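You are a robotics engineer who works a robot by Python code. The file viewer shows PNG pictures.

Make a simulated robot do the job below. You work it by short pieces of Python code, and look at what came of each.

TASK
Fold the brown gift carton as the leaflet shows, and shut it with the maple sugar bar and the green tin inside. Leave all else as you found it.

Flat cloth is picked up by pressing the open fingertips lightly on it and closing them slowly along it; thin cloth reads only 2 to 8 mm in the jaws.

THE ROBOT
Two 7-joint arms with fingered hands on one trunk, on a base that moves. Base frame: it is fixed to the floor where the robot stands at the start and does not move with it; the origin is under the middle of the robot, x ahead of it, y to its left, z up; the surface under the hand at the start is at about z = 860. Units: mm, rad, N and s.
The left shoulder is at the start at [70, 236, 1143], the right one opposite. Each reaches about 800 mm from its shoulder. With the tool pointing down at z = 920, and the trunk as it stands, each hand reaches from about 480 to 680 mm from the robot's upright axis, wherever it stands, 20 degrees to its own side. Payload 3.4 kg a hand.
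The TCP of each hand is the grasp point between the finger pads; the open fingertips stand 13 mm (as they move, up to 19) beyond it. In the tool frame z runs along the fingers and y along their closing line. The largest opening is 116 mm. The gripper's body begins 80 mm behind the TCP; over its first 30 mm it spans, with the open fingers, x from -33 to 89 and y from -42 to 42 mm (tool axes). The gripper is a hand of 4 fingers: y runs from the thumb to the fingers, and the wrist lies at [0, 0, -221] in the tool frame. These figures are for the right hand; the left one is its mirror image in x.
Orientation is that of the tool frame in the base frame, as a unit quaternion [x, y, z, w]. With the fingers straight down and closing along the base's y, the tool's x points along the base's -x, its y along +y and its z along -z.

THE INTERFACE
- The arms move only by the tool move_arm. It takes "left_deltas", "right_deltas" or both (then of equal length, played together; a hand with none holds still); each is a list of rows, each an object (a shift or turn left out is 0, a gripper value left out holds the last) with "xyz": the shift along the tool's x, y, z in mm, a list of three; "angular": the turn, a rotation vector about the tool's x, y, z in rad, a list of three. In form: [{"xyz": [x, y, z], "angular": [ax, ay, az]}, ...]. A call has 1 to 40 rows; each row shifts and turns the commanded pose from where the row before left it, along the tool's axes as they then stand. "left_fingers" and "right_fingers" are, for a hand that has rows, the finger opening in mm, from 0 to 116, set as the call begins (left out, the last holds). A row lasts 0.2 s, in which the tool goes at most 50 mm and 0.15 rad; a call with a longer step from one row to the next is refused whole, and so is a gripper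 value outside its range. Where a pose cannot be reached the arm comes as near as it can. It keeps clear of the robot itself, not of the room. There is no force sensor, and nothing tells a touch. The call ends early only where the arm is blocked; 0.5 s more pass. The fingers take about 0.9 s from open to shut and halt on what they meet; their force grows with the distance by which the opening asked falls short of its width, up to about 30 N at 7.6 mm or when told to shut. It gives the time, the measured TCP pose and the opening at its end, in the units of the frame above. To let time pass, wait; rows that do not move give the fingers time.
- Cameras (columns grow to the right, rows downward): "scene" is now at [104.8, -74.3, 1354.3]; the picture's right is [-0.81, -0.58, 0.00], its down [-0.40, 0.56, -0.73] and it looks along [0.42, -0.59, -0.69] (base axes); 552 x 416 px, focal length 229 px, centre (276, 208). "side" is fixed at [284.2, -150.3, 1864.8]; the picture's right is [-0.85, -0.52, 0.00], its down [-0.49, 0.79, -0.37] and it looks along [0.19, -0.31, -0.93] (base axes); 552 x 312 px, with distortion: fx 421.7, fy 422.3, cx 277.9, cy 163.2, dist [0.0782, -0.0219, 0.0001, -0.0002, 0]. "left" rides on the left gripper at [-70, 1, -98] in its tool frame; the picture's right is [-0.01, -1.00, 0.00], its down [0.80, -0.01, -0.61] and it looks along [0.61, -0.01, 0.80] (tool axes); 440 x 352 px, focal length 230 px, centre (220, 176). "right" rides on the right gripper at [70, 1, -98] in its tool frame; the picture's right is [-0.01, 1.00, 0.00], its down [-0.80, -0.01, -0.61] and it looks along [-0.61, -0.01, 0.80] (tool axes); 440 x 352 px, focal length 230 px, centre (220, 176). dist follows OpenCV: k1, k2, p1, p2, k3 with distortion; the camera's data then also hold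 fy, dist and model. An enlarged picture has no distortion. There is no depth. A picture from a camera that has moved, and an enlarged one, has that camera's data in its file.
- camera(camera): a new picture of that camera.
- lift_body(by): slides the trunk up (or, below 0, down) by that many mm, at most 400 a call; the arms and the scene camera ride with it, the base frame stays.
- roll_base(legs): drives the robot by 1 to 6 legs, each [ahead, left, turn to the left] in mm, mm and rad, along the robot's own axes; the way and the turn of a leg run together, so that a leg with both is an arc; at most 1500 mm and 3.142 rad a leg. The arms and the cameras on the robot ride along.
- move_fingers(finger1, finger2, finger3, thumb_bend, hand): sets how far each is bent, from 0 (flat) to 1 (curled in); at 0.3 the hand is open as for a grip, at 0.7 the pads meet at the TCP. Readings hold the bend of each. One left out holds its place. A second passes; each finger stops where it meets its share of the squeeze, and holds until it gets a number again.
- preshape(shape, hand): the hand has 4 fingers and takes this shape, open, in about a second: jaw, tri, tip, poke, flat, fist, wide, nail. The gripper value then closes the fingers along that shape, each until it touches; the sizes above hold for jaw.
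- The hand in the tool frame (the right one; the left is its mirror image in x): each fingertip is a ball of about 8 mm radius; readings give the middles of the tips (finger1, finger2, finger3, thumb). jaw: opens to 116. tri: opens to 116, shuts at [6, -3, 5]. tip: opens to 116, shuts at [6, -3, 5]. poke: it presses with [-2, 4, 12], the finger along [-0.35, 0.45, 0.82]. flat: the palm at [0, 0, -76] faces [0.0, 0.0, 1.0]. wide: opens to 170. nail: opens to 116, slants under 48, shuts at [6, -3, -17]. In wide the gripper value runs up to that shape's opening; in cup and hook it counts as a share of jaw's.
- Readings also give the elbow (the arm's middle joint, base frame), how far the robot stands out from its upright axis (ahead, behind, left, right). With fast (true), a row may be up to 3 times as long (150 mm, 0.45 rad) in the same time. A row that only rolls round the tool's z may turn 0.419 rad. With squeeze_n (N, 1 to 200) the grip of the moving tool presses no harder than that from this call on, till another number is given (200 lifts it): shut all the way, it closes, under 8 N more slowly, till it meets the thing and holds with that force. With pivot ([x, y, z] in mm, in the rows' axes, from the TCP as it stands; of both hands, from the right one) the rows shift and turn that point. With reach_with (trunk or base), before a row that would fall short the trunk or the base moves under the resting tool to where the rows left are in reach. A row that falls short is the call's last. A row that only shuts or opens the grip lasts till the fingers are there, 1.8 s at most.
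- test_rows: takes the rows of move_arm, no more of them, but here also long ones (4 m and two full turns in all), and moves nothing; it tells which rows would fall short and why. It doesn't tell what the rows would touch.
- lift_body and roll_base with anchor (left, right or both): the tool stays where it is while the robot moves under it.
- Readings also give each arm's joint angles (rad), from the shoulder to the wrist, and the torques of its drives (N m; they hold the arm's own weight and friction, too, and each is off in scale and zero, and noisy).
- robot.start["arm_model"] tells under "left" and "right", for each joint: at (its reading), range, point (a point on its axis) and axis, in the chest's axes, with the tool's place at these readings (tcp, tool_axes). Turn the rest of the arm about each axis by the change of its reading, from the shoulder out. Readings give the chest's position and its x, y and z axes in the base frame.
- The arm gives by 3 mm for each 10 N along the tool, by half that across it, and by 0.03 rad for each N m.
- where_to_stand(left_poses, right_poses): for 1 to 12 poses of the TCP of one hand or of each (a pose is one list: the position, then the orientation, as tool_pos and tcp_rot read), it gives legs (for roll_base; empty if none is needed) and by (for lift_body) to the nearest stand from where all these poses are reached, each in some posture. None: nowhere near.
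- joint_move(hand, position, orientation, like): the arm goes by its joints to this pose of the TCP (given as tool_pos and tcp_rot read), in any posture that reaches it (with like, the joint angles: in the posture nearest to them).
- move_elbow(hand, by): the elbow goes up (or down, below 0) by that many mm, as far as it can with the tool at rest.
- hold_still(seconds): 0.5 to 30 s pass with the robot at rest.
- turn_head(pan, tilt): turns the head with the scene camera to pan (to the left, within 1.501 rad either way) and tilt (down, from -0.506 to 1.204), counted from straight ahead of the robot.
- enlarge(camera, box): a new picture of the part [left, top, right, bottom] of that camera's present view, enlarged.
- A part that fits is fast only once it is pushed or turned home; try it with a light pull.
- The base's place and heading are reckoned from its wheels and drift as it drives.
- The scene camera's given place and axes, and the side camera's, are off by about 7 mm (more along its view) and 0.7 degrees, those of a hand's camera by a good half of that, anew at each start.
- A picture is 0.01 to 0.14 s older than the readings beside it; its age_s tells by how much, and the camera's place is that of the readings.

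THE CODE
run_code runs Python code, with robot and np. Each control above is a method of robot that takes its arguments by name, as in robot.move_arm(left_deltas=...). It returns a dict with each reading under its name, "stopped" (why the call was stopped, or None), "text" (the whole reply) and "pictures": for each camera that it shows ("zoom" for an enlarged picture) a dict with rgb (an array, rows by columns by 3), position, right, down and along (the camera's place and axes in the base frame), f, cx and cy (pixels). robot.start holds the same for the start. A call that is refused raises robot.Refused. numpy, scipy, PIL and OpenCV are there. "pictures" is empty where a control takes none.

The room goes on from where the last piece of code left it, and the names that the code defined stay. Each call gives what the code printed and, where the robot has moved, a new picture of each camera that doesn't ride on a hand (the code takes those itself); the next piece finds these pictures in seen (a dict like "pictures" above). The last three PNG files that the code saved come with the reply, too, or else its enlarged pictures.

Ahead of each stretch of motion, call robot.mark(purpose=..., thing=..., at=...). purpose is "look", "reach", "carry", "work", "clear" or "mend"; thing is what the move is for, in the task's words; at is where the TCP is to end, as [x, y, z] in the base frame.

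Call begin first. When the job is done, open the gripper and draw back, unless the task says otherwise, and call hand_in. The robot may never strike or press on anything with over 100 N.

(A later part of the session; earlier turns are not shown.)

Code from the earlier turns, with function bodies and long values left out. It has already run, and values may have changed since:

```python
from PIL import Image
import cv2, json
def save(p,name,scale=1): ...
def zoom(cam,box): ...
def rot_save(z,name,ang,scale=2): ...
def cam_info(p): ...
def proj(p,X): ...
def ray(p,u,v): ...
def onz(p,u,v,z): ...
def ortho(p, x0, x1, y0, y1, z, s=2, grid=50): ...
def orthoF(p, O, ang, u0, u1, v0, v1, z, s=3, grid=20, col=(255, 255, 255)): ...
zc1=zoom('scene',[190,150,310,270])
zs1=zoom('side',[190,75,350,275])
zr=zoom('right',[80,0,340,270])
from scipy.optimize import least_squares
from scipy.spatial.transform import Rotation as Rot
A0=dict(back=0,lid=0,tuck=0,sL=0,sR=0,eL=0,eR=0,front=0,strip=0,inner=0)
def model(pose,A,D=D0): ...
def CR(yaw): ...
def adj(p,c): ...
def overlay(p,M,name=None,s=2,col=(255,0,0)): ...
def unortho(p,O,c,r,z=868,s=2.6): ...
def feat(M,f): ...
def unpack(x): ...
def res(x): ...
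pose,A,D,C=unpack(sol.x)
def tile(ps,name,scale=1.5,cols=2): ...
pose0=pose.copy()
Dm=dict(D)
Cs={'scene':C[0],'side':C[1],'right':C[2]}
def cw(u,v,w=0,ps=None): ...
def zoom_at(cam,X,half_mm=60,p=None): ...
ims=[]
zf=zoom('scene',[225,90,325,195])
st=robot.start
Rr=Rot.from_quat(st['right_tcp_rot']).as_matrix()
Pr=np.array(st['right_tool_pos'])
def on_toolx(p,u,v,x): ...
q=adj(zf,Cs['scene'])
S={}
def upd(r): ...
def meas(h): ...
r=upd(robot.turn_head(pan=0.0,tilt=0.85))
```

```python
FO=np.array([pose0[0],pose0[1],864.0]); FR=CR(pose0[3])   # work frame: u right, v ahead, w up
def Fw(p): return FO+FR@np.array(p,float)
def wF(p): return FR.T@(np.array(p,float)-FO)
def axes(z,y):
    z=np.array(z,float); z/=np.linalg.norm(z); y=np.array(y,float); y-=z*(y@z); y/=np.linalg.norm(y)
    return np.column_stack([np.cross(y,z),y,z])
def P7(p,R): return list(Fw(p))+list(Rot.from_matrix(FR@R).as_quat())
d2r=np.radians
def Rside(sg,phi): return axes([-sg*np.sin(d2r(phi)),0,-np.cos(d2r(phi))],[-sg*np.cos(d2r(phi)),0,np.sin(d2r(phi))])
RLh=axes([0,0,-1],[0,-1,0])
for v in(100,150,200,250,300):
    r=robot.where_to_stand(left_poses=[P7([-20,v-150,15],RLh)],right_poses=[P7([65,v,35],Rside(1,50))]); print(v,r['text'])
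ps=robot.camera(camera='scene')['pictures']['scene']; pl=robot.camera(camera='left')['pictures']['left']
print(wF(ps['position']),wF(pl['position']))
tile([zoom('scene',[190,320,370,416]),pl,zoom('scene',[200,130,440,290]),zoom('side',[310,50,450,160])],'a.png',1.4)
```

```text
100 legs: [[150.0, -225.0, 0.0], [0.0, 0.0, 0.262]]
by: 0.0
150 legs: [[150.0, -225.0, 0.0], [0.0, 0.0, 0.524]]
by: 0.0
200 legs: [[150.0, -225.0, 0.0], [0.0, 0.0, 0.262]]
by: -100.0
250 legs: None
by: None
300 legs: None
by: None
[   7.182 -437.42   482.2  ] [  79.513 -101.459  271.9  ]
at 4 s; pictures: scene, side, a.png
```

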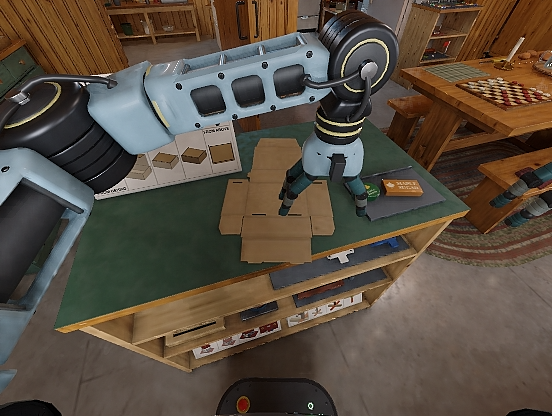

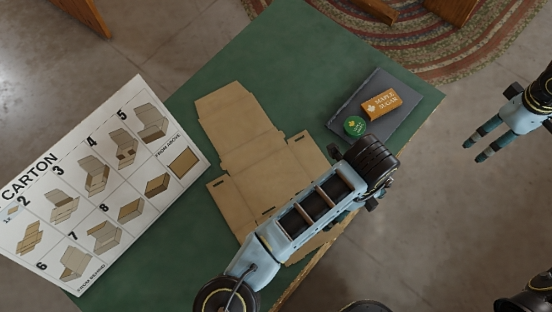

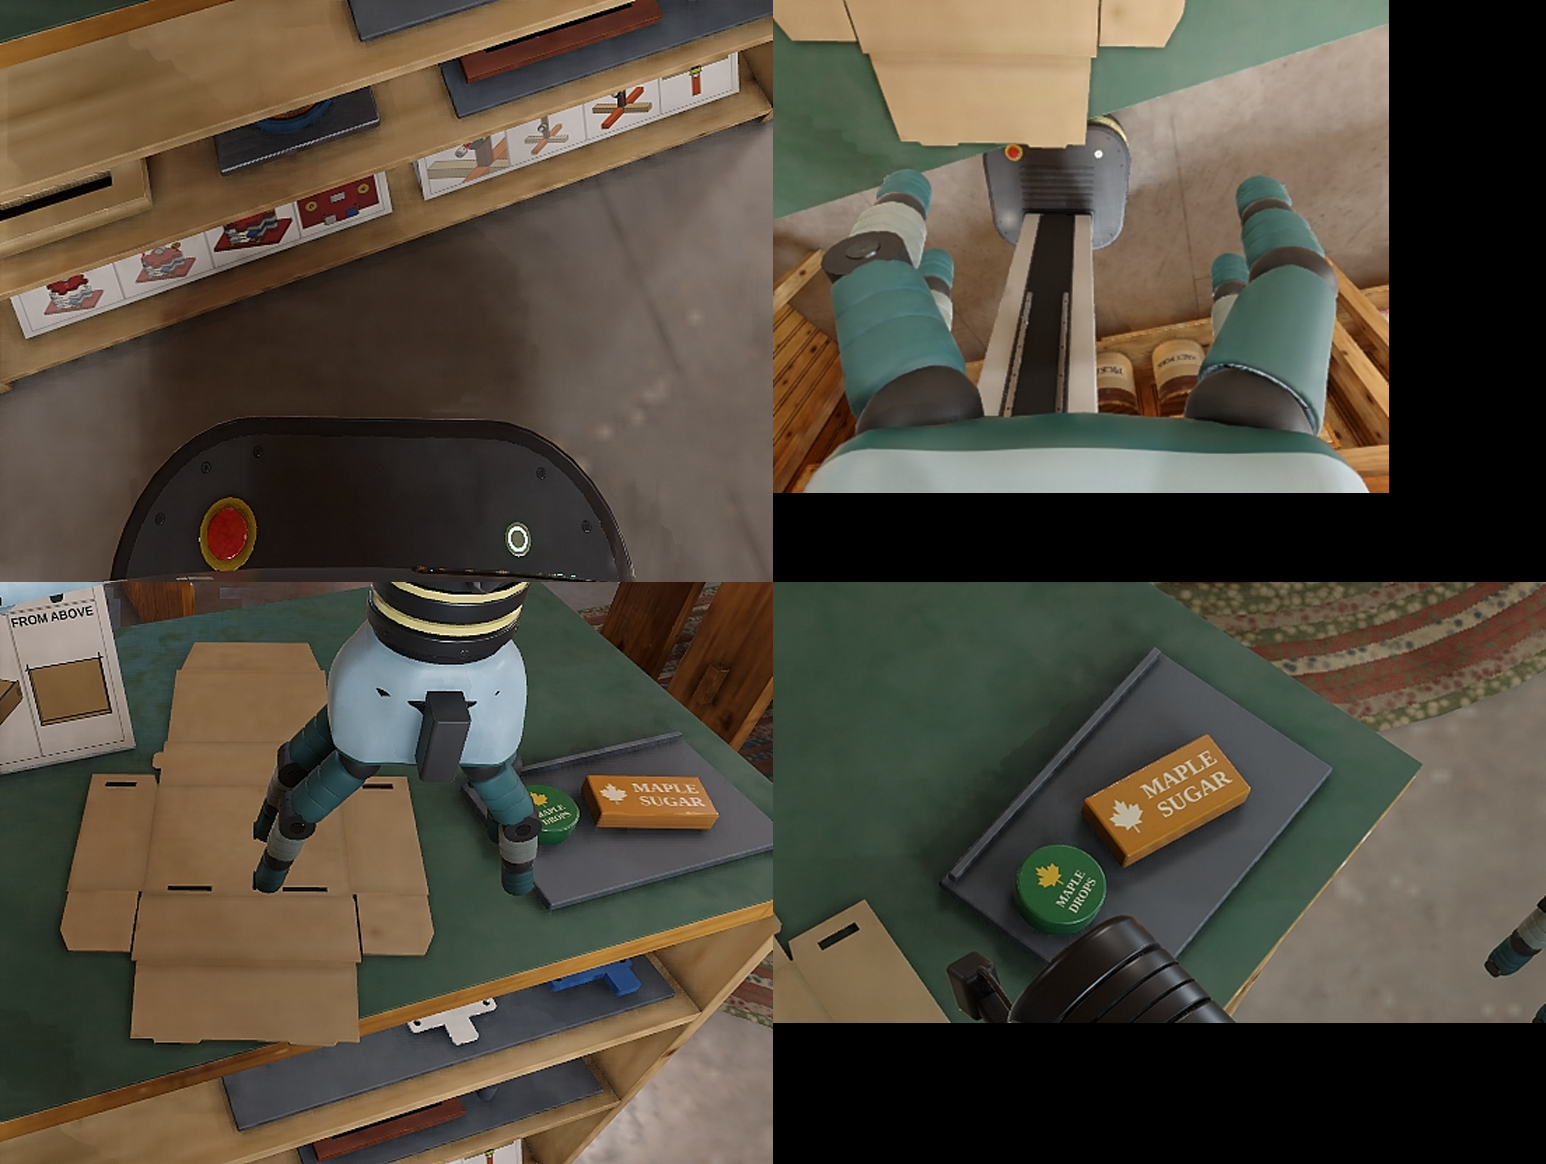

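```python
robot.mark(purpose='reach',thing='brown gift carton',at=Fw([95,-50,175]).tolist())
r=upd(robot.roll_base(legs=[[94,-110,0.2]])); print(r['text'])
print(wF(S['left_tool_pos']),wF(S['right_tool_pos']),wF(S['chest position']))
```

```text
t: 5.8
left_tool_pos: [377.8, -500.7, 1039.0]
left_tcp_rot: [0.139, 0.99, 0.002, -0.001]
left_width: 115.9
left_shape: jaw
left_bend: [0.3, 0.3, 0.3, 0.3]
left_fingertips: [[-19.4, 66.9, 5.5], [18.7, 66.7, 4.9], [19.3, -66.3, 4.9], [-19.3, -66.4, 5.5]]
left_joint angles: [1.768, 0.04, -1.417, 1.459, -1.389, 1.751, -0.12]
left_joint torques: [9.29, 0.45, 9.45, -1.84, 0.13, 0.03, -0.05]
left_elbow: [396.6, -199.9, 1200.9]
right_tool_pos: [243.3, -809.0, 1073.7]
right_tcp_rot: [0.138, 0.99, 0.001, 0.0]
right_width: 115.8
right_shape: jaw
right_bend: [0.3, 0.3, 0.3, 0.3]
right_fingertips: [[19.0, 65.9, 4.7], [-19.6, 65.3, 5.2], [-18.9, -66.1, 4.4], [19.7, -65.6, 4.9]]
right_joint angles: [0.304, 1.913, 0.0, 1.97, -1.141, 1.721, 1.95]
right_joint torques: [4.26, 7.91, 5.64, -3.05, -0.12, -0.04, -0.1]
right_elbow: [-58.4, -807.9, 1240.3]
trunk travel left (down, up): [-650.0, 290.0]
robot x, y, heading: [12.2, -314.8, -0.285]
stands out: [499.0, 263.0, 292.0, 566.0]
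chest position: [12.5, -317.9, 1143.6]
chest axes: [[0.9615, -0.2748, -0.0016], [0.2748, 0.9615, 0.0012], [0.0012, -0.0016, 1.0]]
head pan, tilt: [0.002, 0.852]
[ 99.96  -58.184 175.   ] [435.623 -36.507 209.7  ] [ 104.815 -466.64   279.6  ]
at 6 s; pictures: scene, side
```

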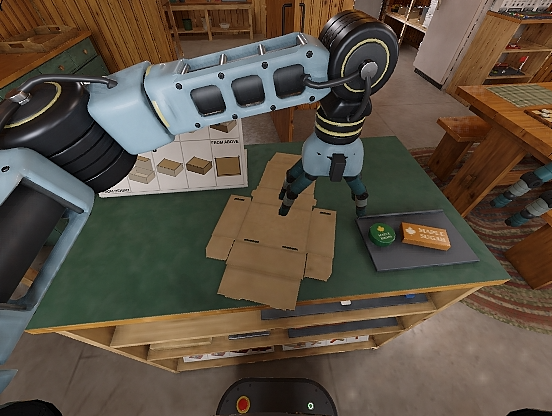

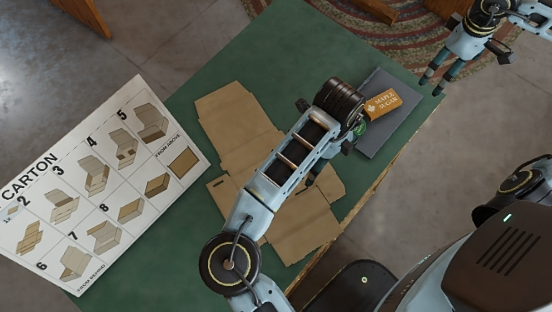

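```python
from scipy.interpolate import PchipInterpolator, CubicSpline
from scipy.spatial.transform import Slerp, RotationSpline
def measF(h):
    p,R=meas(h); return wF(p),FR.T@R
CMD={h:measF(h) for h in('left','right')}
def dense(h,wps,smooth=True):
    pts=[CMD[h]]+[(np.array(p,float),np.array(R)) for p,R in wps]
    P=np.array([p for p,_ in pts]); Q=Rot.from_matrix(np.array([R for _,R in pts]))
    seg=[max(np.linalg.norm(P[i+1]-P[i]),(Q[i].inv()*Q[i+1]).magnitude()*300,1e-3) for i in range(len(P)-1)]
    t=np.r_[0,np.cumsum(seg)]
    fp=PchipInterpolator(t,P) if (smooth and len(P)>2) else (lambda s:np.stack([np.interp(s,t,P[:,k]) for k in range(3)],-1))
    return t[-1],fp,Slerp(t,Q)
def ease(n):
    if n<=2: return np.arange(1,n+1)/n
    w=np.minimum(1,np.minimum(np.arange(n)+1,n-np.arange(n))/min(3,(n+1)/2)); return np.minimum(np.cumsum(w)/w.sum(),1)
def to_rows(h,poses):
    p,R=CMD[h]; rows=[]
    for q,Q in poses:
        rows.append({'xyz':(R.T@(q-p)).round(4).tolist(),'angular':Rot.from_matrix(R.T@Q).as_rotvec().round(6).tolist()}); p,R=q,Q
    return rows
def plan(W,v=38,smooth=True,n=None):
    ds={h:dense(h,w,smooth) for h,w in W.items()}
    n0=n or 1
    while True:
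        e=ease(n0); out={}; ok=True
        for h,(T,fp,fr) in ds.items():
            s=np.clip(e*T,0,T); poses=list(zip(fp(s),fr(s).as_matrix())); rows=to_rows(h,poses); out[h]=(poses,rows)
            if max(np.linalg.norm(r['xyz']) for r in rows)>v or max(np.linalg.norm(r['angular']) for r in rows)>min(.14,v/250+.02): ok=False
        if ok: return out
        n0+=1
def tips(h):
    p,R=measF(h); return p+np.array(S[h+'_fingertips'])@R.T
def report(hs=('left','right')):
    for h in hs:
        p,R=measF(h); print(h,'pos',p.round(1),'err',(p-CMD[h][0]).round(1),'rot',np.degrees(Rot.from_matrix(R@CMD[h][1].T).as_rotvec()).round(2),'w',S[h+'_width'],'bend',S[h+'_bend'],'elbow',wF(S[h+'_elbow']).round(0))
        print('   tips',tips(h).round(1).tolist()); print('   q',S[h+'_joint angles'],'tau',S[h+'_joint torques'])
def go(L=None,R=None,lf=None,rf=None,v=38,test=False,smooth=True,n=None,quiet=False,**kw):
    W={h:w for h,w in(('left',L),('right',R)) if w is not None}
    out=plan(W,v,smooth,n); args={h+'_deltas':o[1] for h,o in out.items()}
    if test:
        r=robot.test_rows(**args); print(len(next(iter(args.values()))),'rows:',r['text']); return r
    if lf is not None: args['left_fingers']=lf
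    if rf is not None: args['right_fingers']=rf
    r=upd(robot.move_arm(**args,**kw))
    for h,o in out.items(): CMD[h]=o[0][-1]
    if r.get('stopped'): print(r['text'])
    if not quiet: print('t',S['t'],len(next(iter(out.values()))[1]),'rows'); report(list(W))
    return r
def mark(purpose,thing,p): robot.mark(purpose=purpose,thing=thing,at=[round(float(x),1) for x in Fw(p)])
def cam(c): return robot.camera(camera=c)['pictures'][c]
# ---- flat-blank feature matching
MF=model([0,0,0,np.pi/2],A0,Dm)   # u=x, v=y
FE={}
for k,idx in dict(tuck=(1,2),lid=(1,2),sL=(2,),sR=(2,),eL=(1,2),eR=(1,2),inner=(1,10),back=(2,3,8,9)).items():
    for i in idx: FE[(k,i)]=MF[k][i]
for k in('slotL','slotR','fsL','fsR'): FE[k]=MF[k].mean(0)
def sil(u0,u1,v0,v1,s):
    im=np.zeros((int((v1-v0)*s),int((u1-u0)*s)),np.uint8)
    for k,P in MF.items():
        if k[:2] in('sl','fs'): continue
        cv2.fillPoly(im,[np.round((np.c_[(P[:,0]-u0)*s,(v1-P[:,1])*s]-.5)*16).astype(np.int32)],255,cv2.LINE_AA,4)
    for k,P in MF.items():
        if k[:2] in('sl','fs'): cv2.fillPoly(im,[np.round((np.c_[(P[:,0]-u0)*s,(v1-P[:,1])*s]-.5)*16).astype(np.int32)],0,cv2.LINE_AA,4)
    return im
def match(p,ps,sr=12,thr=.9,keys=None):
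    out={}; s=4
    for f,X in FE.items():
        if keys and f not in keys: continue
        hu,hv=(22,7) if isinstance(f,str) else (9,9)
        Xw=cw(*X,ps)
        if (Xw-p['position'])@np.array(p['along'])<20: continue
        uv=proj(p,Xw); H,W=p['rgb'].shape[:2]
        if not(5<uv[0]<W-5 and 5<uv[1]<H-5): continue
        im=orthoF(p,ps[:2],ps[3],X[0]-hu-sr,X[0]+hu+sr,X[1]-hv-sr,X[1]+hv+sr,ps[2],s,0)[...,0].astype(np.float32)
        T=cv2.GaussianBlur(sil(X[0]-hu,X[0]+hu,X[1]-hv,X[1]+hv,s).astype(np.float32),(0,0),1.5)
        c=cv2.matchTemplate(im,T,cv2.TM_CCOEFF_NORMED); j,i=np.unravel_index(c.argmax(),c.shape)
        if c.max()>thr and 0<i<c.shape[1]-1 and 0<j<c.shape[0]-1:
            out[f]=proj(p,cw(X[0]+i/s-sr,X[1]-(j/s-sr),0,ps))
    return out
for k in('fsL','fsR'): MF[k][:,1]=[-63.5,-63.5,-59.3,-59.3]; FE[k]=MF[k].mean(0)
VIEWS=[]
def addview(name,p,ps=None,**k):
    m=match(p,pose if ps is None else ps,**k); VIEWS.append((name,p,m)); print(name,len(m),list(m))
addview('scene',zoom('scene',[190,140,360,320]),sr=16); addview('left',cam('left'),sr=16)
Image.fromarray(orthoF(VIEWS[0][1],pose[:2],pose[3],-170,170,-220,120,pose[2],2.6)).save('a.png')
Image.fromarray(orthoF(VIEWS[1][1],pose[:2],pose[3],-170,170,-220,120,pose[2],2.6)).save('b.png')
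go(L=[([-20,0,70],RLh)],R=[([170,150,110],Rside(1,50))],test=True)
go(L=[([-20,0,15],RLh)],R=[([60,150,35],Rside(1,50))],test=True)
```

```text
scene 10 [('sR', 2), ('eL', 1), ('eL', 2), ('eR', 1), ('eR', 2), ('inner', 1), ('inner', 10), ('back', 9), 'slotR', 'fsR']
left 7 [('eL', 1), ('eL', 2), ('eR', 1), ('eR', 2), ('inner', 10), 'fsL', 'fsR']
12 rows: every row is in reach
left fingertips at the last pose, as now bent (base frame): [[435.0, -373.0, 929.0], [418.0, -406.0, 929.0], [535.0, -467.0, 929.0], [552.0, -433.0, 929.0]]
right fingertips at the last pose, as now bent (base frame): [[534.0, -608.0, 1022.0], [568.0, -625.0, 1022.0], [529.0, -701.0, 921.0], [496.0, -683.0, 921.0]]
14 rows: right hand would fall short: row 12, 13, 14 (row 12: joint 1, 2 at its end (1 is at the shoulder); short by 22.0 mm and 0.035 rad; another posture of the arm reaches the last pose; with reach_with the robot looks for a place from which the rows are in reach)
left fingertips at the last pose, as now bent (base frame): [[435.0, -373.0, 874.0], [417.0, -407.0, 874.0], [535.0, -467.0, 875.0], [552.0, -433.0, 874.0]]
right fingertips at the last pose, as now bent (base frame): [[585.0, -510.0, 947.0], [619.0, -528.0, 947.0], [580.0, -603.0, 846.0], [546.0, -586.0, 846.0]]
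at 6 s; pictures: scene, side, a.png, b.png
```

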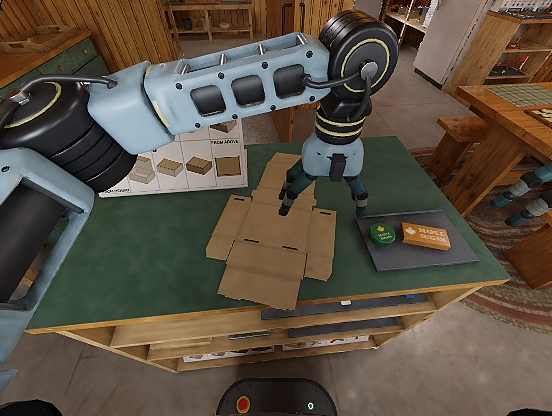

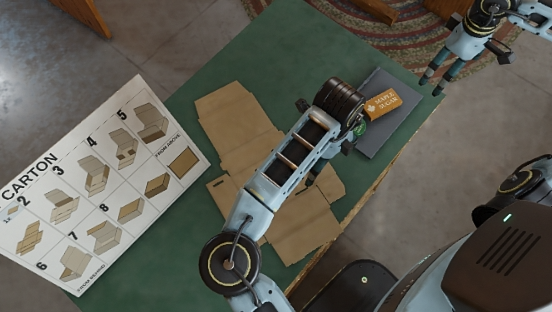

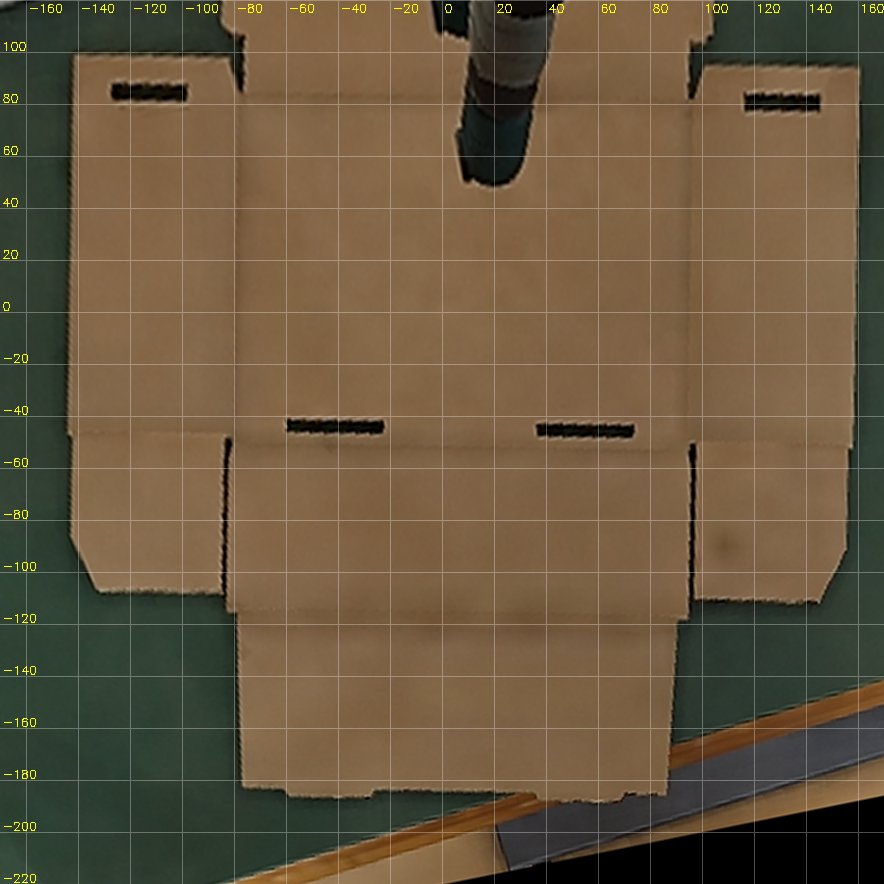

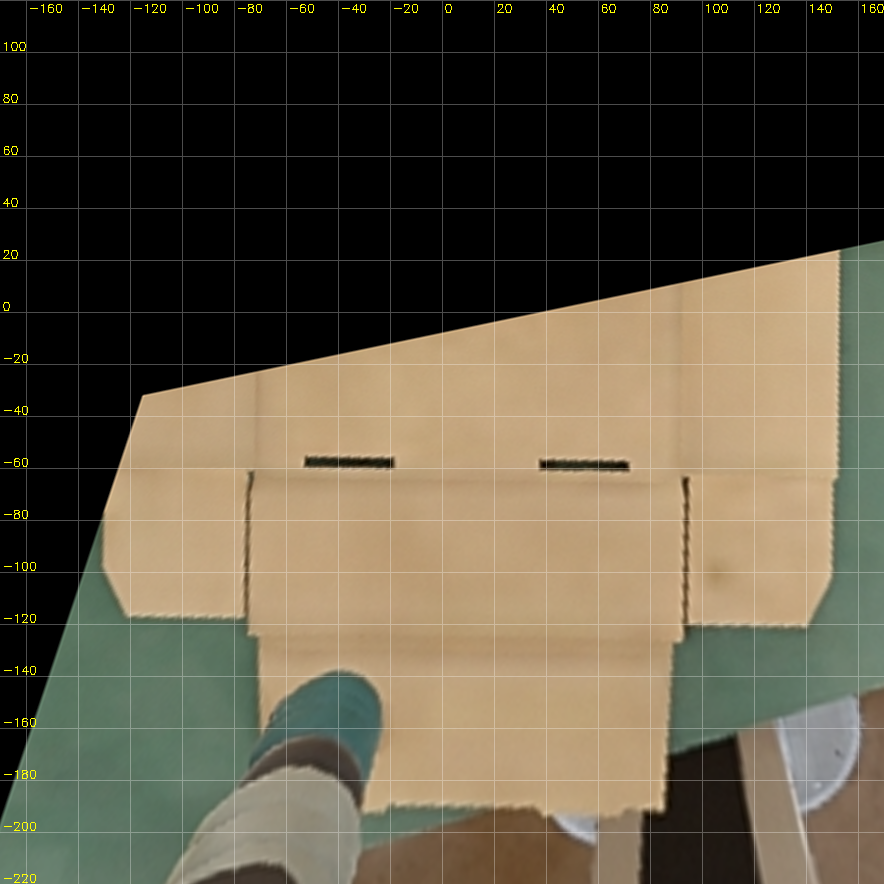

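```python
AM=robot.start['arm_model']
def fk(h,q,chest=None):
    m=AM[h]; R=np.eye(3); t=np.zeros(3); pts=[]
    for i in range(7):
        a=np.array(m['axis'][i]); a/=np.linalg.norm(a); pt=np.array(m['point'][i])
        pts.append(R@pt+t)
        Ri=Rot.from_rotvec(a*(q[i]-m['at'][i])).as_matrix()
        t=t+R@(pt-Ri@pt); R=R@Ri
    cp,ca=chest or (np.array(S['chest position']),np.array(S['chest axes']).T)
    return cp,ca,R@np.array(m['tcp'])+t,R@np.array(m['tool_axes']).T,pts
def chest_ax():
    ca=np.array(S['chest axes']); hd=S['robot x, y, heading'][2]
    return ca if ca[1,0]*np.sin(hd)>0 else ca.T
def fkF(h,q,dz=0):
    _,_,p,R,pts=fk(h,q); ca=chest_ax(); cp=np.array(S['chest position'])+[0,0,dz]
    return wF(cp+ca@p),FR.T@ca@R,[wF(cp+ca@x) for x in pts]
print(S['chest axes'],S['robot x, y, heading'])
for h in('left','right'):
    p,R,pts=fkF(h,S[h+'_joint angles']); print(p,measF(h)[0],pts[3],wF(S[h+'_elbow']))
def ik(h,p,R,q0,ew=None,dz=0):
    rg=np.array(AM[h]['range'])
    def f(q):
        a,B,pts=fkF(h,q,dz); r=np.r_[a-p,Rot.from_matrix(B@R.T).as_rotvec()*300,(q-q0)*.3]
        return r if ew is None else np.r_[r,(pts[3][2]-ew)*.05]
    s=least_squares(f,np.clip(q0,rg[:,0]+.02,rg[:,1]-.02),bounds=(rg[:,0]+.01,rg[:,1]-.01))
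    return s.x,np.linalg.norm(s.fun[:6]),fkF(h,s.x,dz)[2][3]
for tgt in([170,150,110],[60,150,45],[130,0,45]):
  for ew in(150,220,290):
    for q0 in([1.3,.6,-1.2,1,-1,1.2,1],[1.3,.6,-1.2,1,1,-1.2,-1],[1.3,.6,0,1,-1,1.2,1]):
        q,e,el=ik('right',np.array(tgt),Rside(1,50),np.array(q0),ew); print(tgt,ew,q.round(2),round(e,1),el.round(0))
```

```text
[[0.9615, -0.2748, -0.0016], [0.2748, 0.9615, 0.0012], [0.0012, -0.0016, 1.0]] [12.2, -314.8, -0.285]
[ 96.469 -61.108 175.95 ] [ 99.96  -58.184 175.   ] [-177.602 -180.792  337.828] [-176.033 -179.271  336.9  ]
[432.618 -39.614 212.648] [435.623 -36.507 209.7  ] [ 573.709 -304.159  376.192] [ 572.855 -305.192  376.3  ]
[170, 150, 110] 150 [ 0.89  0.54 -0.35  1.22 -1.65  1.62  2.08] 0.0 [ 410. -129.  151.]
[170, 150, 110] 150 [ 0.89  0.53 -0.34  1.22  1.48 -1.62 -1.06] 0.0 [ 409. -129.  150.]
[170, 150, 110] 150 [ 0.89  0.53 -0.34  1.22 -1.66  1.62  2.08] 0.0 [ 409. -129.  150.]
[170, 150, 110] 220 [ 1.2   0.83 -1.06  1.22 -1.11  1.28  2.02] 0.0 [ 463. -127.  220.]
[170, 150, 110] 220 [ 1.2   0.82 -1.05  1.22  2.03 -1.28 -1.12] 0.0 [ 463. -127.  220.]
[170, 150, 110] 220 [ 1.2   0.82 -1.05  1.22 -1.12  1.28  2.02] 0.0 [ 463. -127.  220.]
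[170, 150, 110] 290 [ 1.65  0.87 -1.79  1.22 -0.62  1.08  1.83] 0.0 [ 469. -123.  290.]
[170, 150, 110] 290 [ 1.65  0.87 -1.79  1.22  2.52 -1.08 -1.31] 0.0 [ 470. -123.  289.]
[170, 150, 110] 290 [ 1.65  0.87 -1.79  1.22 -0.62  1.08  1.83] 0.0 [ 470. -123.  289.]
[60, 150, 45] 150 [ 0.96  0.43 -0.71  1.11 -1.59  1.29  2.09] 0.0 [ 372. -117.  150.]
[60, 150, 45] 150 [ 0.96  0.42 -0.7   1.11  1.55 -1.29 -1.05] 0.0 [ 371. -117.  150.]
[60, 150, 45] 150 [ 0.96  0.42 -0.7   1.11 -1.59  1.29  2.09] 0.0 [ 371. -117.  150.]
[60, 150, 45] 220 [ 1.3   0.6  -1.41  1.11 -1.    0.99  2.  ] 0.0 [403. -99. 220.]
[60, 150, 45] 220 [ 1.3   0.6  -1.4   1.11  2.14 -0.99 -1.14] 0.0 [403. -99. 220.]
[60, 150, 45] 220 [ 1.3   0.6  -1.4   1.11 -1.    0.99  2.  ] 0.0 [403. -99. 220.]
[60, 150, 45] 290 [ 1.67  0.54 -2.08  1.11 -0.32  0.82  1.71] 0.0 [390. -88. 289.]
[60, 150, 45] 290 [ 1.66  0.54 -2.08  1.11  2.81 -0.82 -1.43] 0.0 [390. -89. 289.]
[60, 150, 45] 290 [ 1.66  0.54 -2.08  1.11 -0.33  0.82  1.71] 0.0 [390. -89. 289.]
[130, 0, 45] 150 [ 0.53  0.99 -0.63  1.97 -1.45  1.07  2.35] 0.0 [ 517. -211.  150.]
[130, 0, 45] 150 [ 0.53  0.99 -0.63  1.97  1.69 -1.07 -0.79] 0.0 [ 516. -211.  150.]
[130, 0, 45] 150 [ 0.53  0.99 -0.63  1.97 -1.45  1.07  2.35] 0.0 [ 516. -211.  150.]
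[130, 0, 45] 220 [ 1.03  1.17 -1.25  1.97 -1.2   0.81  2.27] 0.0 [ 534. -192.  220.]
[130, 0, 45] 220 [ 1.03  1.17 -1.25  1.97  1.94 -0.81 -0.87] 0.0 [ 534. -192.  220.]
[130, 0, 45] 220 [ 1.03  1.17 -1.24  1.97 -1.2   0.81  2.27] 0.0 [ 534. -192.  220.]
[130, 0, 45] 290 [ 1.74  1.14 -2.06  1.97 -0.84  0.59  2.06] 0.0 [ 528. -174.  290.]
[130, 0, 45] 290 [ 1.74  1.14 -2.06  1.97  2.3  -0.59 -1.08] 0.0 [ 528. -174.  289.]
[130, 0, 45] 290 [ 1.74  1.14 -2.06  1.97 -0.84  0.59  2.06] 0.0 [ 528. -174.  289.]
at 6 s; pictures: none, as the robot has not moved
```

```python
FO[2]=860.0
CMD={h:measF(h) for h in('left','right')}
pre=np.array([165,150,110.]); 
qR,e,el=ik('right',pre,Rside(1,50),np.array([1.1,.75,-.85,1.22,-1.3,1.4,2.04]),200); print(qR,e,el)
q0=np.array(S['right_joint angles'])
for s in np.linspace(0,1,6):
    p,R,pts=fkF('right',q0+(qR-q0)*s); print(p.round(0),R[:,2].round(2),pts[3].round(0))
mark('reach','brown gift carton',[-20,0,65])
go(L=[([-20,0,65],RLh)],lf=74)
```

```text
[ 1.079  0.754 -0.834  1.222 -1.275  1.36   2.055] 3.670606387957775e-05 [ 450.665 -127.001  199.997]
[433. -40. 217.] [-0.  0. -1.] [ 574. -304.  380.]
[426.   3. 190.] [-0.28  0.06 -0.96] [ 585. -287.  319.]
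[397.  49. 159.] [-0.49  0.09 -0.86] [ 577. -256.  265.]
[340.  93. 132.] [-0.64  0.09 -0.76] [ 550. -214.  224.]
[260. 128. 115.] [-0.73  0.05 -0.68] [ 506. -169.  202.]
[165. 150. 110.] [-0.77 -0.   -0.64] [ 451. -127.  200.]
t 9.3 12 rows
left pos [-20.3   1.6  65. ] err [-0.3  1.6  0. ] rot [-0.16 -0.04 -0.06] w 72.8 bend [0.45, 0.45, 0.45, 0.45] elbow [-256. -195.  291.]
   tips [[-39.3, -43.6, 60.2], [-1.4, -43.3, 60.3], [-1.0, 46.6, 60.1], [-39.2, 46.4, 61.4]]
   q [1.606, 0.342, -1.604, 1.511, -1.536, 1.55, 0.97] tau [10.47, -0.45, 10.44, -1.25, 0.2, 0.14, -0.02]
at 9 s; pictures: scene, side
```

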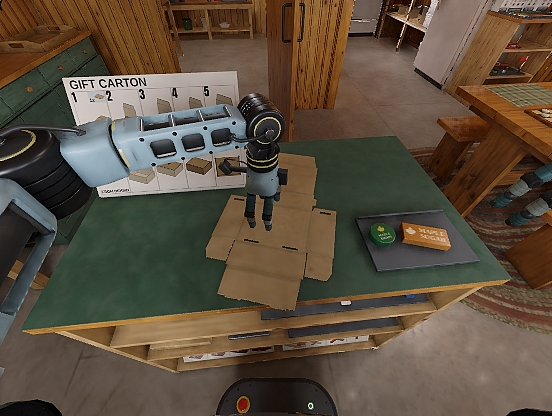

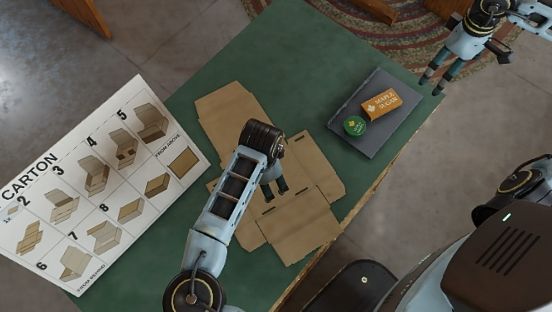

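```python
pr_tray=cam('right')
def jmove(h,p,R,like=None):
    x=P7(p,R); kw={} if like is None else {'like':[float(a) for a in like]}
    r=upd(robot.joint_move(hand=h,position=x[:3],orientation=x[3:],**kw)); CMD[h]=(np.array(p,float),R); print('t',S['t']); report([h]); return r
mark('reach','brown gift carton',pre)
jmove('right',pre,Rside(1,50),qR)
pl=cam('left'); pr=cam('right')
pose=np.array([*Fw([8,3,0])[:2],862,pose0[3]-0.01])
addview('left',pl); addview('right',pr); addview('scene',zoom('scene',[190,140,360,320]),sr=20)
tile([pl,pr,pr_tray],'a.png',1.7)
```

```text
t 11.6
right pos [166.2 150.8 110. ] err [1.2 0.8 0. ] rot [-0.23 -0.04 -0.06] w 115.8 bend [0.3, 0.3, 0.3, 0.3] elbow [ 450. -130.  196.]
   tips [[120.2, 132.0, 157.5], [120.2, 170.6, 156.6], [205.4, 169.4, 56.5], [204.6, 130.8, 56.7]]
   q [1.054, 0.747, -0.791, 1.244, -1.306, 1.375, 2.073] tau [12.33, 2.45, 5.31, 2.16, 0.5, -0.25, -0.09]
left 6 [('sR', 2), ('eL', 1), ('back', 2), ('back', 3), 'slotR', 'fsL']
right 8 [('tuck', 1), ('tuck', 2), ('lid', 1), ('lid', 2), ('back', 2), ('back', 3), ('back', 8), ('back', 9)]
scene 12 [('lid', 1), ('sR', 2), ('eL', 1), ('eL', 2), ('eR', 1), ('eR', 2), ('inner', 1), ('inner', 10), ('back', 9), 'slotR', 'fsL', 'fsR']
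at 12 s; pictures: scene, side, a.png
```

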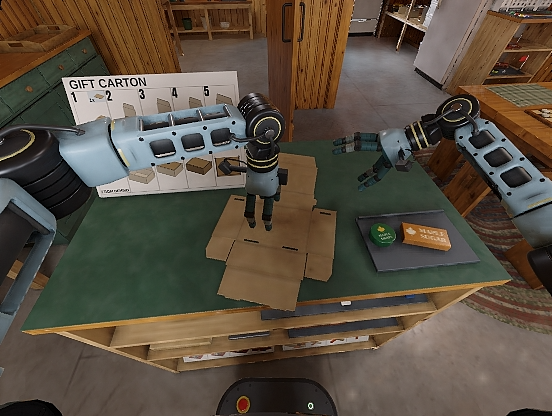

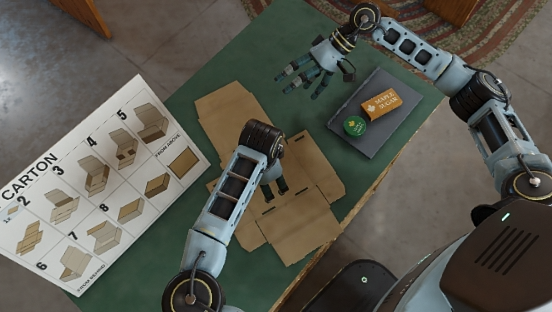

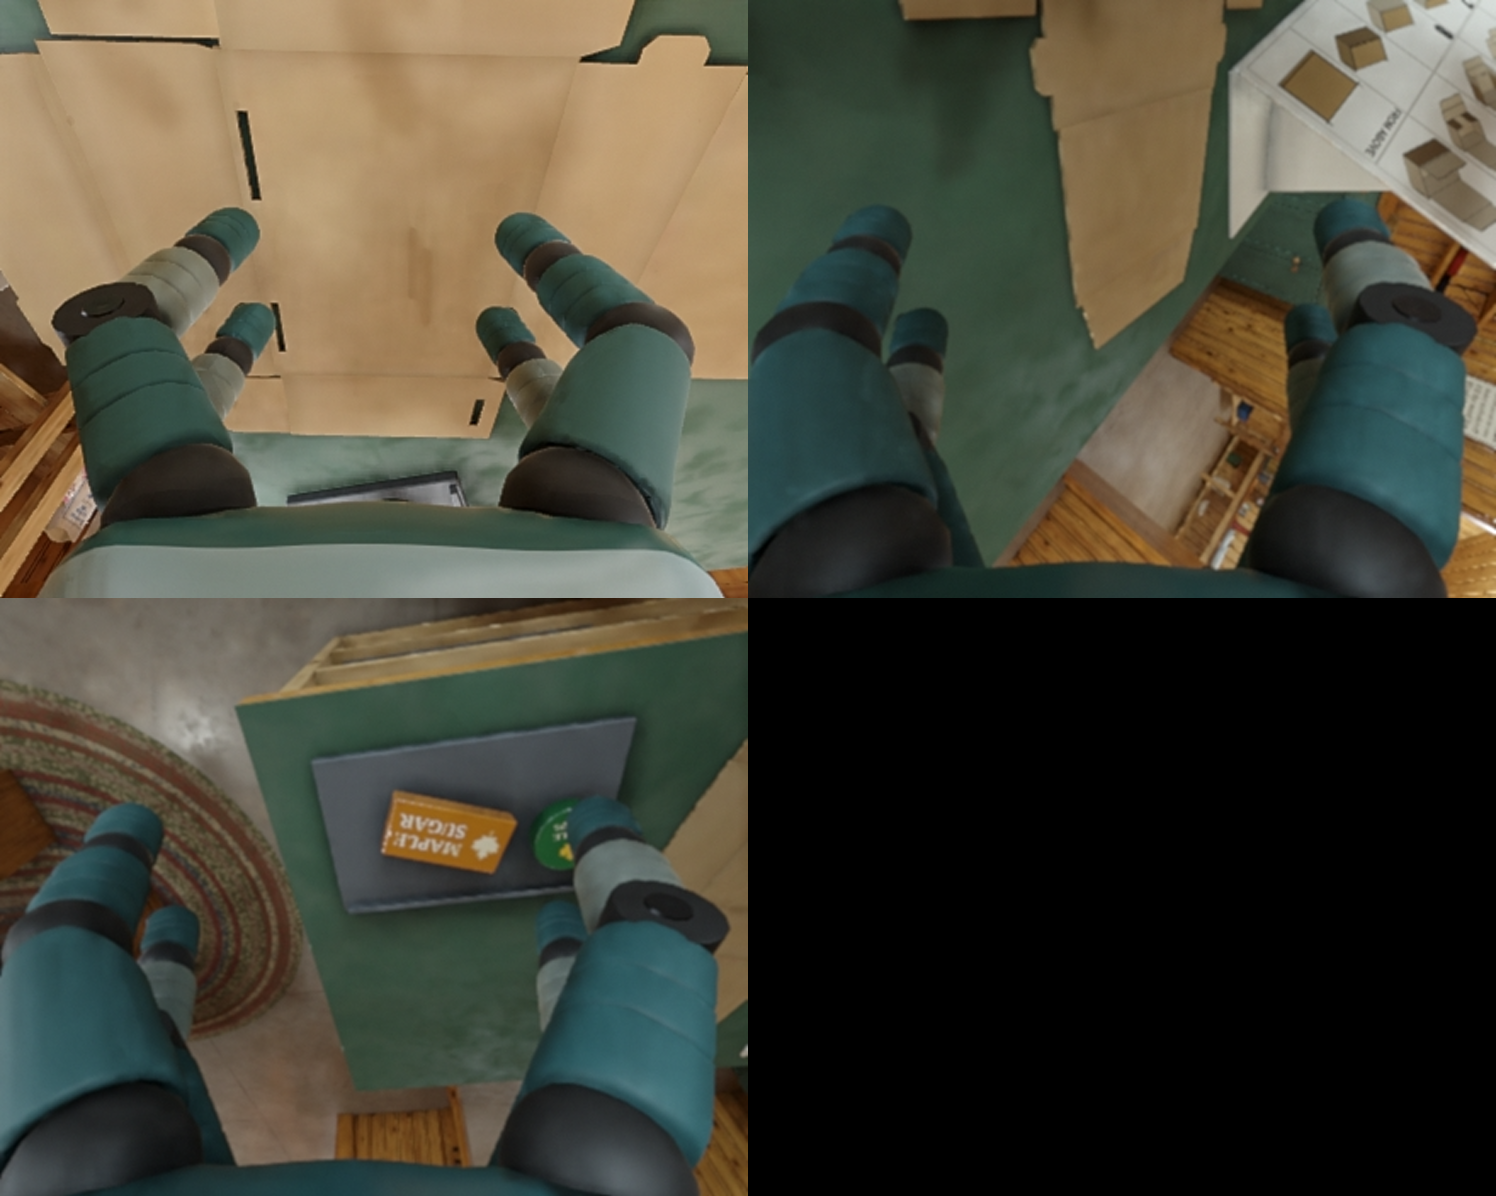

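```python
def adjc(p,c):
    B=np.column_stack([p['right'],p['down'],p['along']]); return adj(p,np.r_[B@c[:3],B@c[3:]])
V0=[]
for name,p,c in(('scene',zc1,Cs['scene']),('side',zs1,Cs['side']),('right',zr,Cs['right'])):
    q=adj(p,c); m=match(q,pose0,sr=4); V0.append((name,p,m)); print(name,len(m))
cams=['scene','left','right','side']
def BA(verbose=True):
    def un(x): return x[:4],np.r_[x[4:6],x[2],x[6]],x[7],dict(zip(cams,x[8:].reshape(4,6)))
    def rs(x):
        ps,p0,sc,CC=un(x); r=[]
        for vs,pp in((VIEWS,ps),(V0,p0)):
            for name,p,m in vs:
                q=adjc(p,CC[name])
                for f,uv in m.items():
                    X=cw(*(FE[f]*sc),pp); r+=list((proj(q,X)-uv)*np.linalg.norm(X-q['position'])/p['f']/.6)
        for k,c in CC.items():
            sg=.55 if k in('left','right') else 1; r+=list(c[:3]/(5*sg))+list(c[3:]/(.008*sg))
        return np.array(r)
    s=least_squares(rs,np.r_[pose,pose0[:2],pose0[3],1,np.zeros(24)],x_scale='jac',loss='soft_l1')
    ps,p0,sc,CC=un(s.x); sd=np.sqrt(np.diag(np.linalg.inv(s.jac.T@s.jac)))
    if verbose: print(ps,wF(ps[:3]),np.degrees(ps[3]-pose0[3]),'sd',sd[:4],'scale',sc,sd[7],'cost',s.cost,len(s.fun)); print(p0); print(CC)
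    return ps,sc,CC
pose,sc,CC=BA()
tile([zoom_at('left',Fw([205,150,56]),40),zoom_at('scene',Fw([205,150,56]),45),zoom_at('scene',Fw([120,150,157]),45),zoom('left',[110,115,170,163])],'a.png',1.4)
```

```text
scene 16
side 16
right 19
[ 478.76  -444.16   862.762   -0.485] [3.452 5.657 2.762] -0.5309062117292515 sd [0.572 0.35  1.175 0.002] scale 1.0165567916341578 0.00358339671477061 cost 185.2640779155233 212
[ 479.203 -438.644  862.762   -0.478]
{'scene': array([-4.086,  8.377,  0.821, -0.004, -0.004, -0.005]), 'left': array([  0.645,   2.152, -10.677,   0.011,  -0.004,  -0.003]), 'right': array([ 2.485, -0.645,  0.559,  0.002, -0.004,  0.006]), 'side': array([ -3.735,  -4.589, -12.716,  -0.   ,   0.   ,  -0.002])}
at 12 s; pictures: a.png
```

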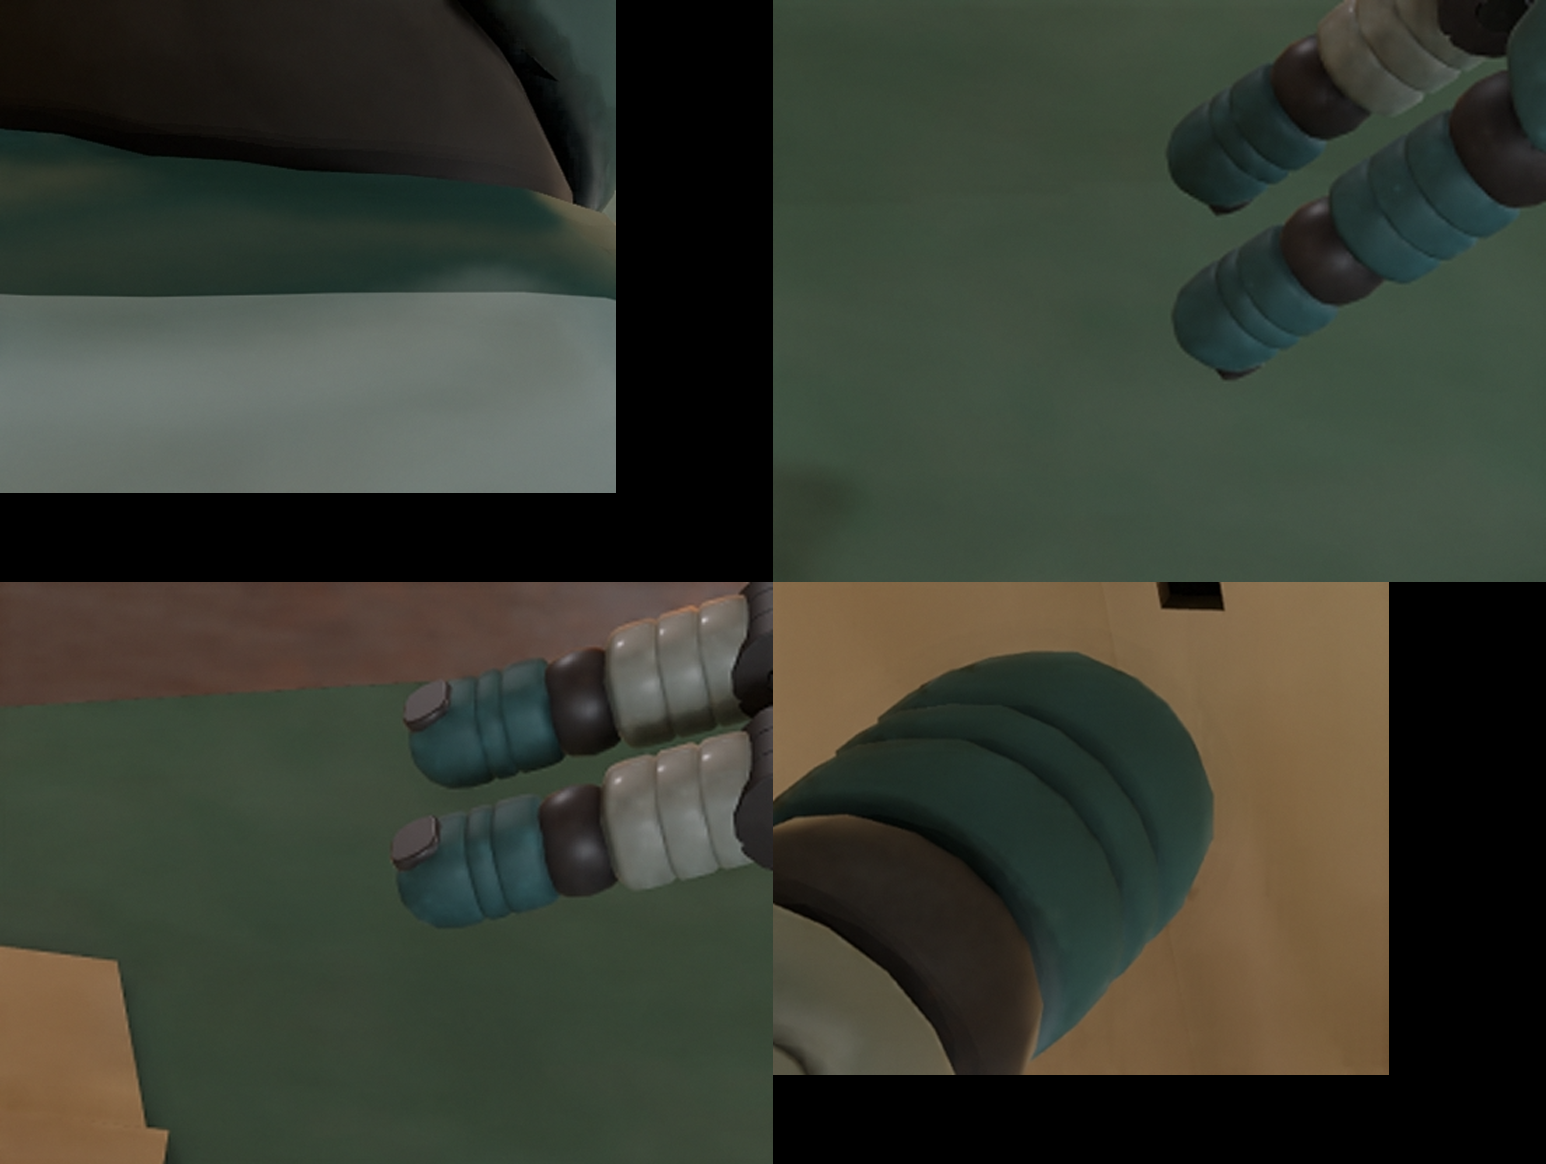

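```python
for name,p,m in VIEWS:
    q=adjc(p,CC[name]); print(name)
    for f,uv in m.items():
        X=onz(q,*uv,pose[2]); print('   ',f,(CR(pose[3]).T@(X-pose[:3])-FE[f]*sc)[:2].round(1),end='')
    print()
tile([overlay(adjc(pl,CC['left']),{k:np.array([cw(*(x*sc)) for x in P]) for k,P in MF.items()},s=2),overlay(adjc(pr,CC['right']),{k:np.array([cw(*(x*sc)) for x in P]) for k,P in MF.items()},s=2)],'a.png',1)
```

```text
scene
    ('sR', 2) [0.1 0.4]    ('eL', 1) [-0.2 -0.3]    ('eL', 2) [ 0.6 -0.6]    ('eR', 1) [-0.   0.2]    ('eR', 2) [-0.1  0.5]    ('inner', 1) [-0.  -0.5]    ('inner', 10) [-0.4 -0.4]    ('back', 9) [-0.1 -0.3]    slotR [0.1 0.4]    fsR [-0.1  2.8]
left
    ('eL', 1) [ 0.  -0.3]    ('eL', 2) [ 0.6 -0.3]    ('eR', 1) [-0.1 -0.7]    ('eR', 2) [-0.1 -0.9]    ('inner', 10) [ 0.2 -1.5]    fsL [-0.2  1.9]    fsR [-0.3  1.6]
left
    ('sR', 2) [-0.1 -1.1]    ('eL', 1) [-0.1  0.2]    ('back', 2) [ 0.2 -0.2]    ('back', 3) [-9.8  9.6]    slotR [-0.2 -0.9]    fsL [-0.1  2.2]
right
    ('tuck', 1) [-0.6  0.3]    ('tuck', 2) [ 1.  -0.1]    ('lid', 1) [-0.9 -0.1]    ('lid', 2) [ 0.5 -0.3]    ('back', 2) [-1.5 -0.5]    ('back', 3) [-1.2  0.8]    ('back', 8) [0.2 0.7]    ('back', 9) [ 0.5 -0. ]
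scene
    ('lid', 1) [13.9 -7.8]    ('sR', 2) [0.  0.5]    ('eL', 1) [-0.3 -0.1]    ('eL', 2) [ 0.6 -0.4]    ('eR', 1) [0.1 0.4]    ('eR', 2) [-0.2  0.4]    ('inner', 1) [-0.2 -0.5]    ('inner', 10) [-0.4 -0.2]    ('back', 9) [-0.2 -1.3]    slotR [0.6 0.3]    fsL [-0.   2.8]    fsR [0.1 2.9]
at 12 s; pictures: a.png
```

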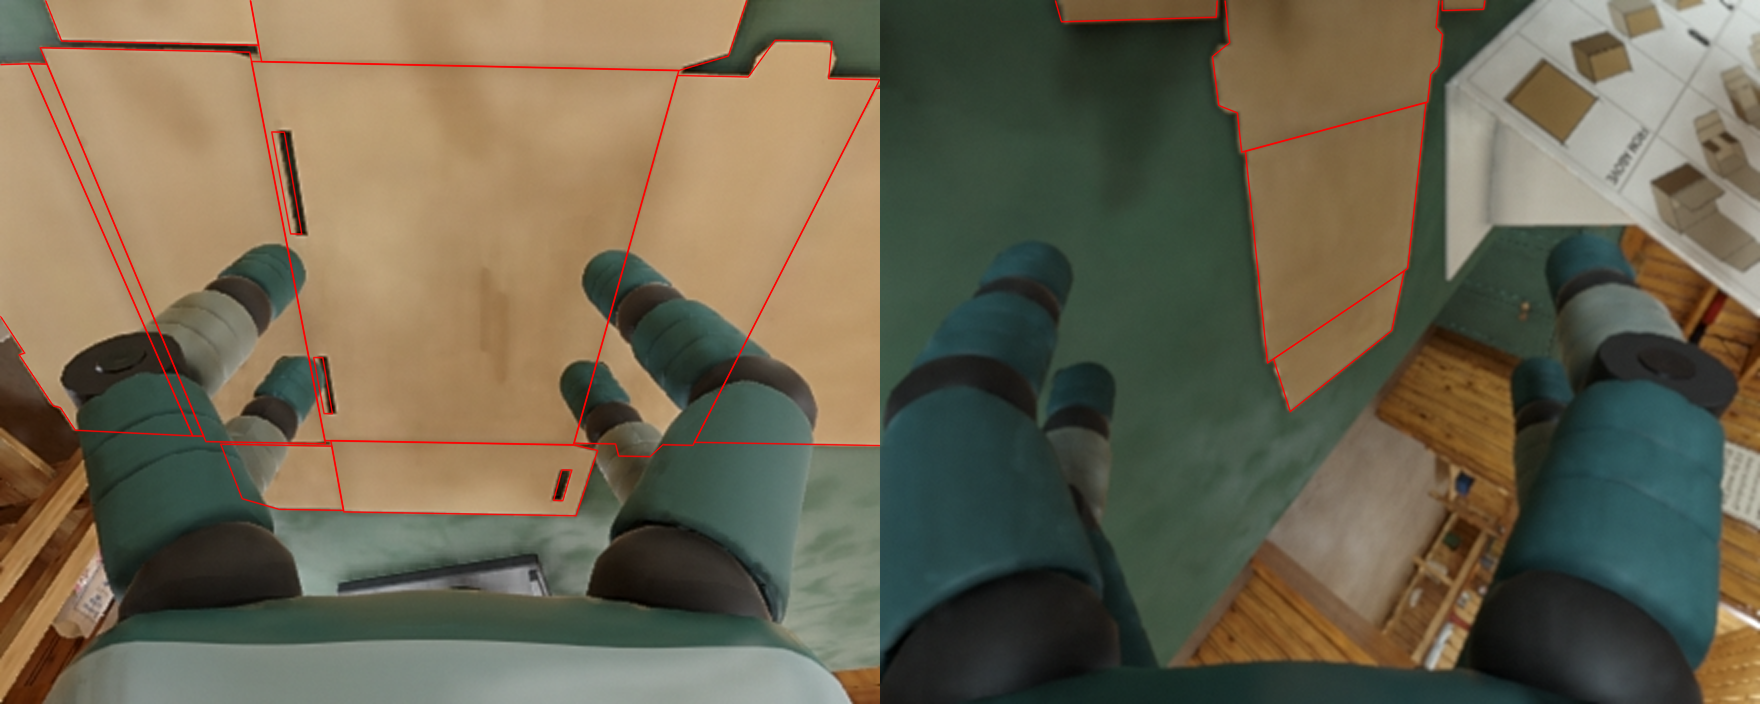

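```python
del VIEWS[2][2][('back',3)]; del VIEWS[4][2][('lid',1)]
for k in('fsL','fsR'): MF[k][:,1]+=2.3; FE[k]=MF[k].mean(0)
pose,sc,CC=BA()
```

```text
[ 478.519 -443.999  862.877   -0.485] [3.419 5.369 2.877] -0.533771392021429 sd [0.553 0.298 1.128 0.002] scale 1.017236963648088 0.0032453197483274837 cost 49.26497667800423 208
[ 478.869 -438.453  862.877   -0.479]
{'scene': array([-4.391,  8.264,  0.26 , -0.004, -0.004, -0.005]), 'left': array([  0.496,   2.338, -11.248,   0.012,  -0.003,  -0.003]), 'right': array([ 2.506, -0.502,  0.071,  0.002, -0.004,  0.007]), 'side': array([ -4.194,  -4.797, -13.641,  -0.001,   0.001,  -0.001])}
at 12 s; pictures: none, as the robot has not moved
```

```python
def reframe(O,yaw):
    global FO,FR,CMD
    old={h:(Fw(p),FR@R) for h,(p,R) in CMD.items()}
    FO=np.array(O,float); FR=CR(yaw); CMD={h:(wF(p),FR.T@R) for h,(p,R) in old.items()}
reframe([pose[0],pose[1],pose[2]-2.3],pose[3])
Ds={k:v*sc for k,v in Dm.items()}; print({k:round(float(v),1) for k,v in Ds.items()})
mark('reach','brown gift carton',[-20,0,13])
go(L=[([-20,-1,19],RLh)],v=20)
for w in(16,13.5):
    go(L=[([-20,-1,w],RLh)],v=3)
```

```text
{'W': 86.3, 'L': 66.8, 'Hb': 64.0, 'Wb': 84.9, 'Ll': 124.0, 'Wl': 82.6, 'Lt': 54.2, 'Wt0': 77.3, 'Wt1': 66.1, 'Hs': 64.5, 'Vs0': -63.7, 'Vs1': 80.8, 'Le': 60.1, 'He0': 4.3, 'He1': 63.0, 'Hf': 64.5, 'Wf': 88.7, 'Ls': 5.8, 'Li': 61.2, 'Wi0': 84.4, 'Wi1': 81.6}
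t 12.9 4 rows
left pos [-22.5  -0.1  20.7] err [-2.5  0.9  1.7] rot [ 0.12  0.2  -0.2 ] w 72.8 bend [0.45, 0.45, 0.45, 0.45] elbow [-253. -202.  269.]
   tips [[-41.7, -45.3, 15.8], [-3.8, -45.0, 15.8], [-3.2, 44.9, 16.0], [-41.4, 44.7, 17.4]]
   q [1.538, 0.318, -1.653, 1.48, -1.6, 1.475, 0.956] tau [10.14, 0.13, 9.75, -0.55, 0.14, -0.07, 0.0]
t 13.4 1 rows
left pos [-21.1  -0.2  15.2] err [-1.1  0.8 -0.8] rot [ 0.06  0.1  -0.2 ] w 72.8 bend [0.45, 0.45, 0.45, 0.45] elbow [-250. -199.  272.]
   tips [[-40.2, -45.3, 10.3], [-2.3, -45.0, 10.3], [-1.7, 44.9, 10.4], [-39.9, 44.7, 11.8]]
   q [1.532, 0.318, -1.656, 1.478, -1.606, 1.47, 0.956] tau [9.75, -0.28, 9.43, -0.53, 0.17, -0.04, -0.04]
t 14.0 1 rows
left pos [-20.6  -0.   14.9] err [-0.6  1.   1.4] rot [-0.04  0.16 -0.2 ] w 72.8 bend [0.45, 0.45, 0.45, 0.45] elbow [-252. -204.  268.]
   tips [[-39.7, -45.2, 10.1], [-1.8, -44.9, 10.1], [-1.2, 45.0, 10.0], [-39.4, 44.9, 11.4]]
   q [1.531, 0.314, -1.656, 1.473, -1.604, 1.47, 0.953] tau [8.85, -0.02, 8.65, -0.92, 0.25, -0.1, -0.03]
at 14 s; pictures: scene, side
```

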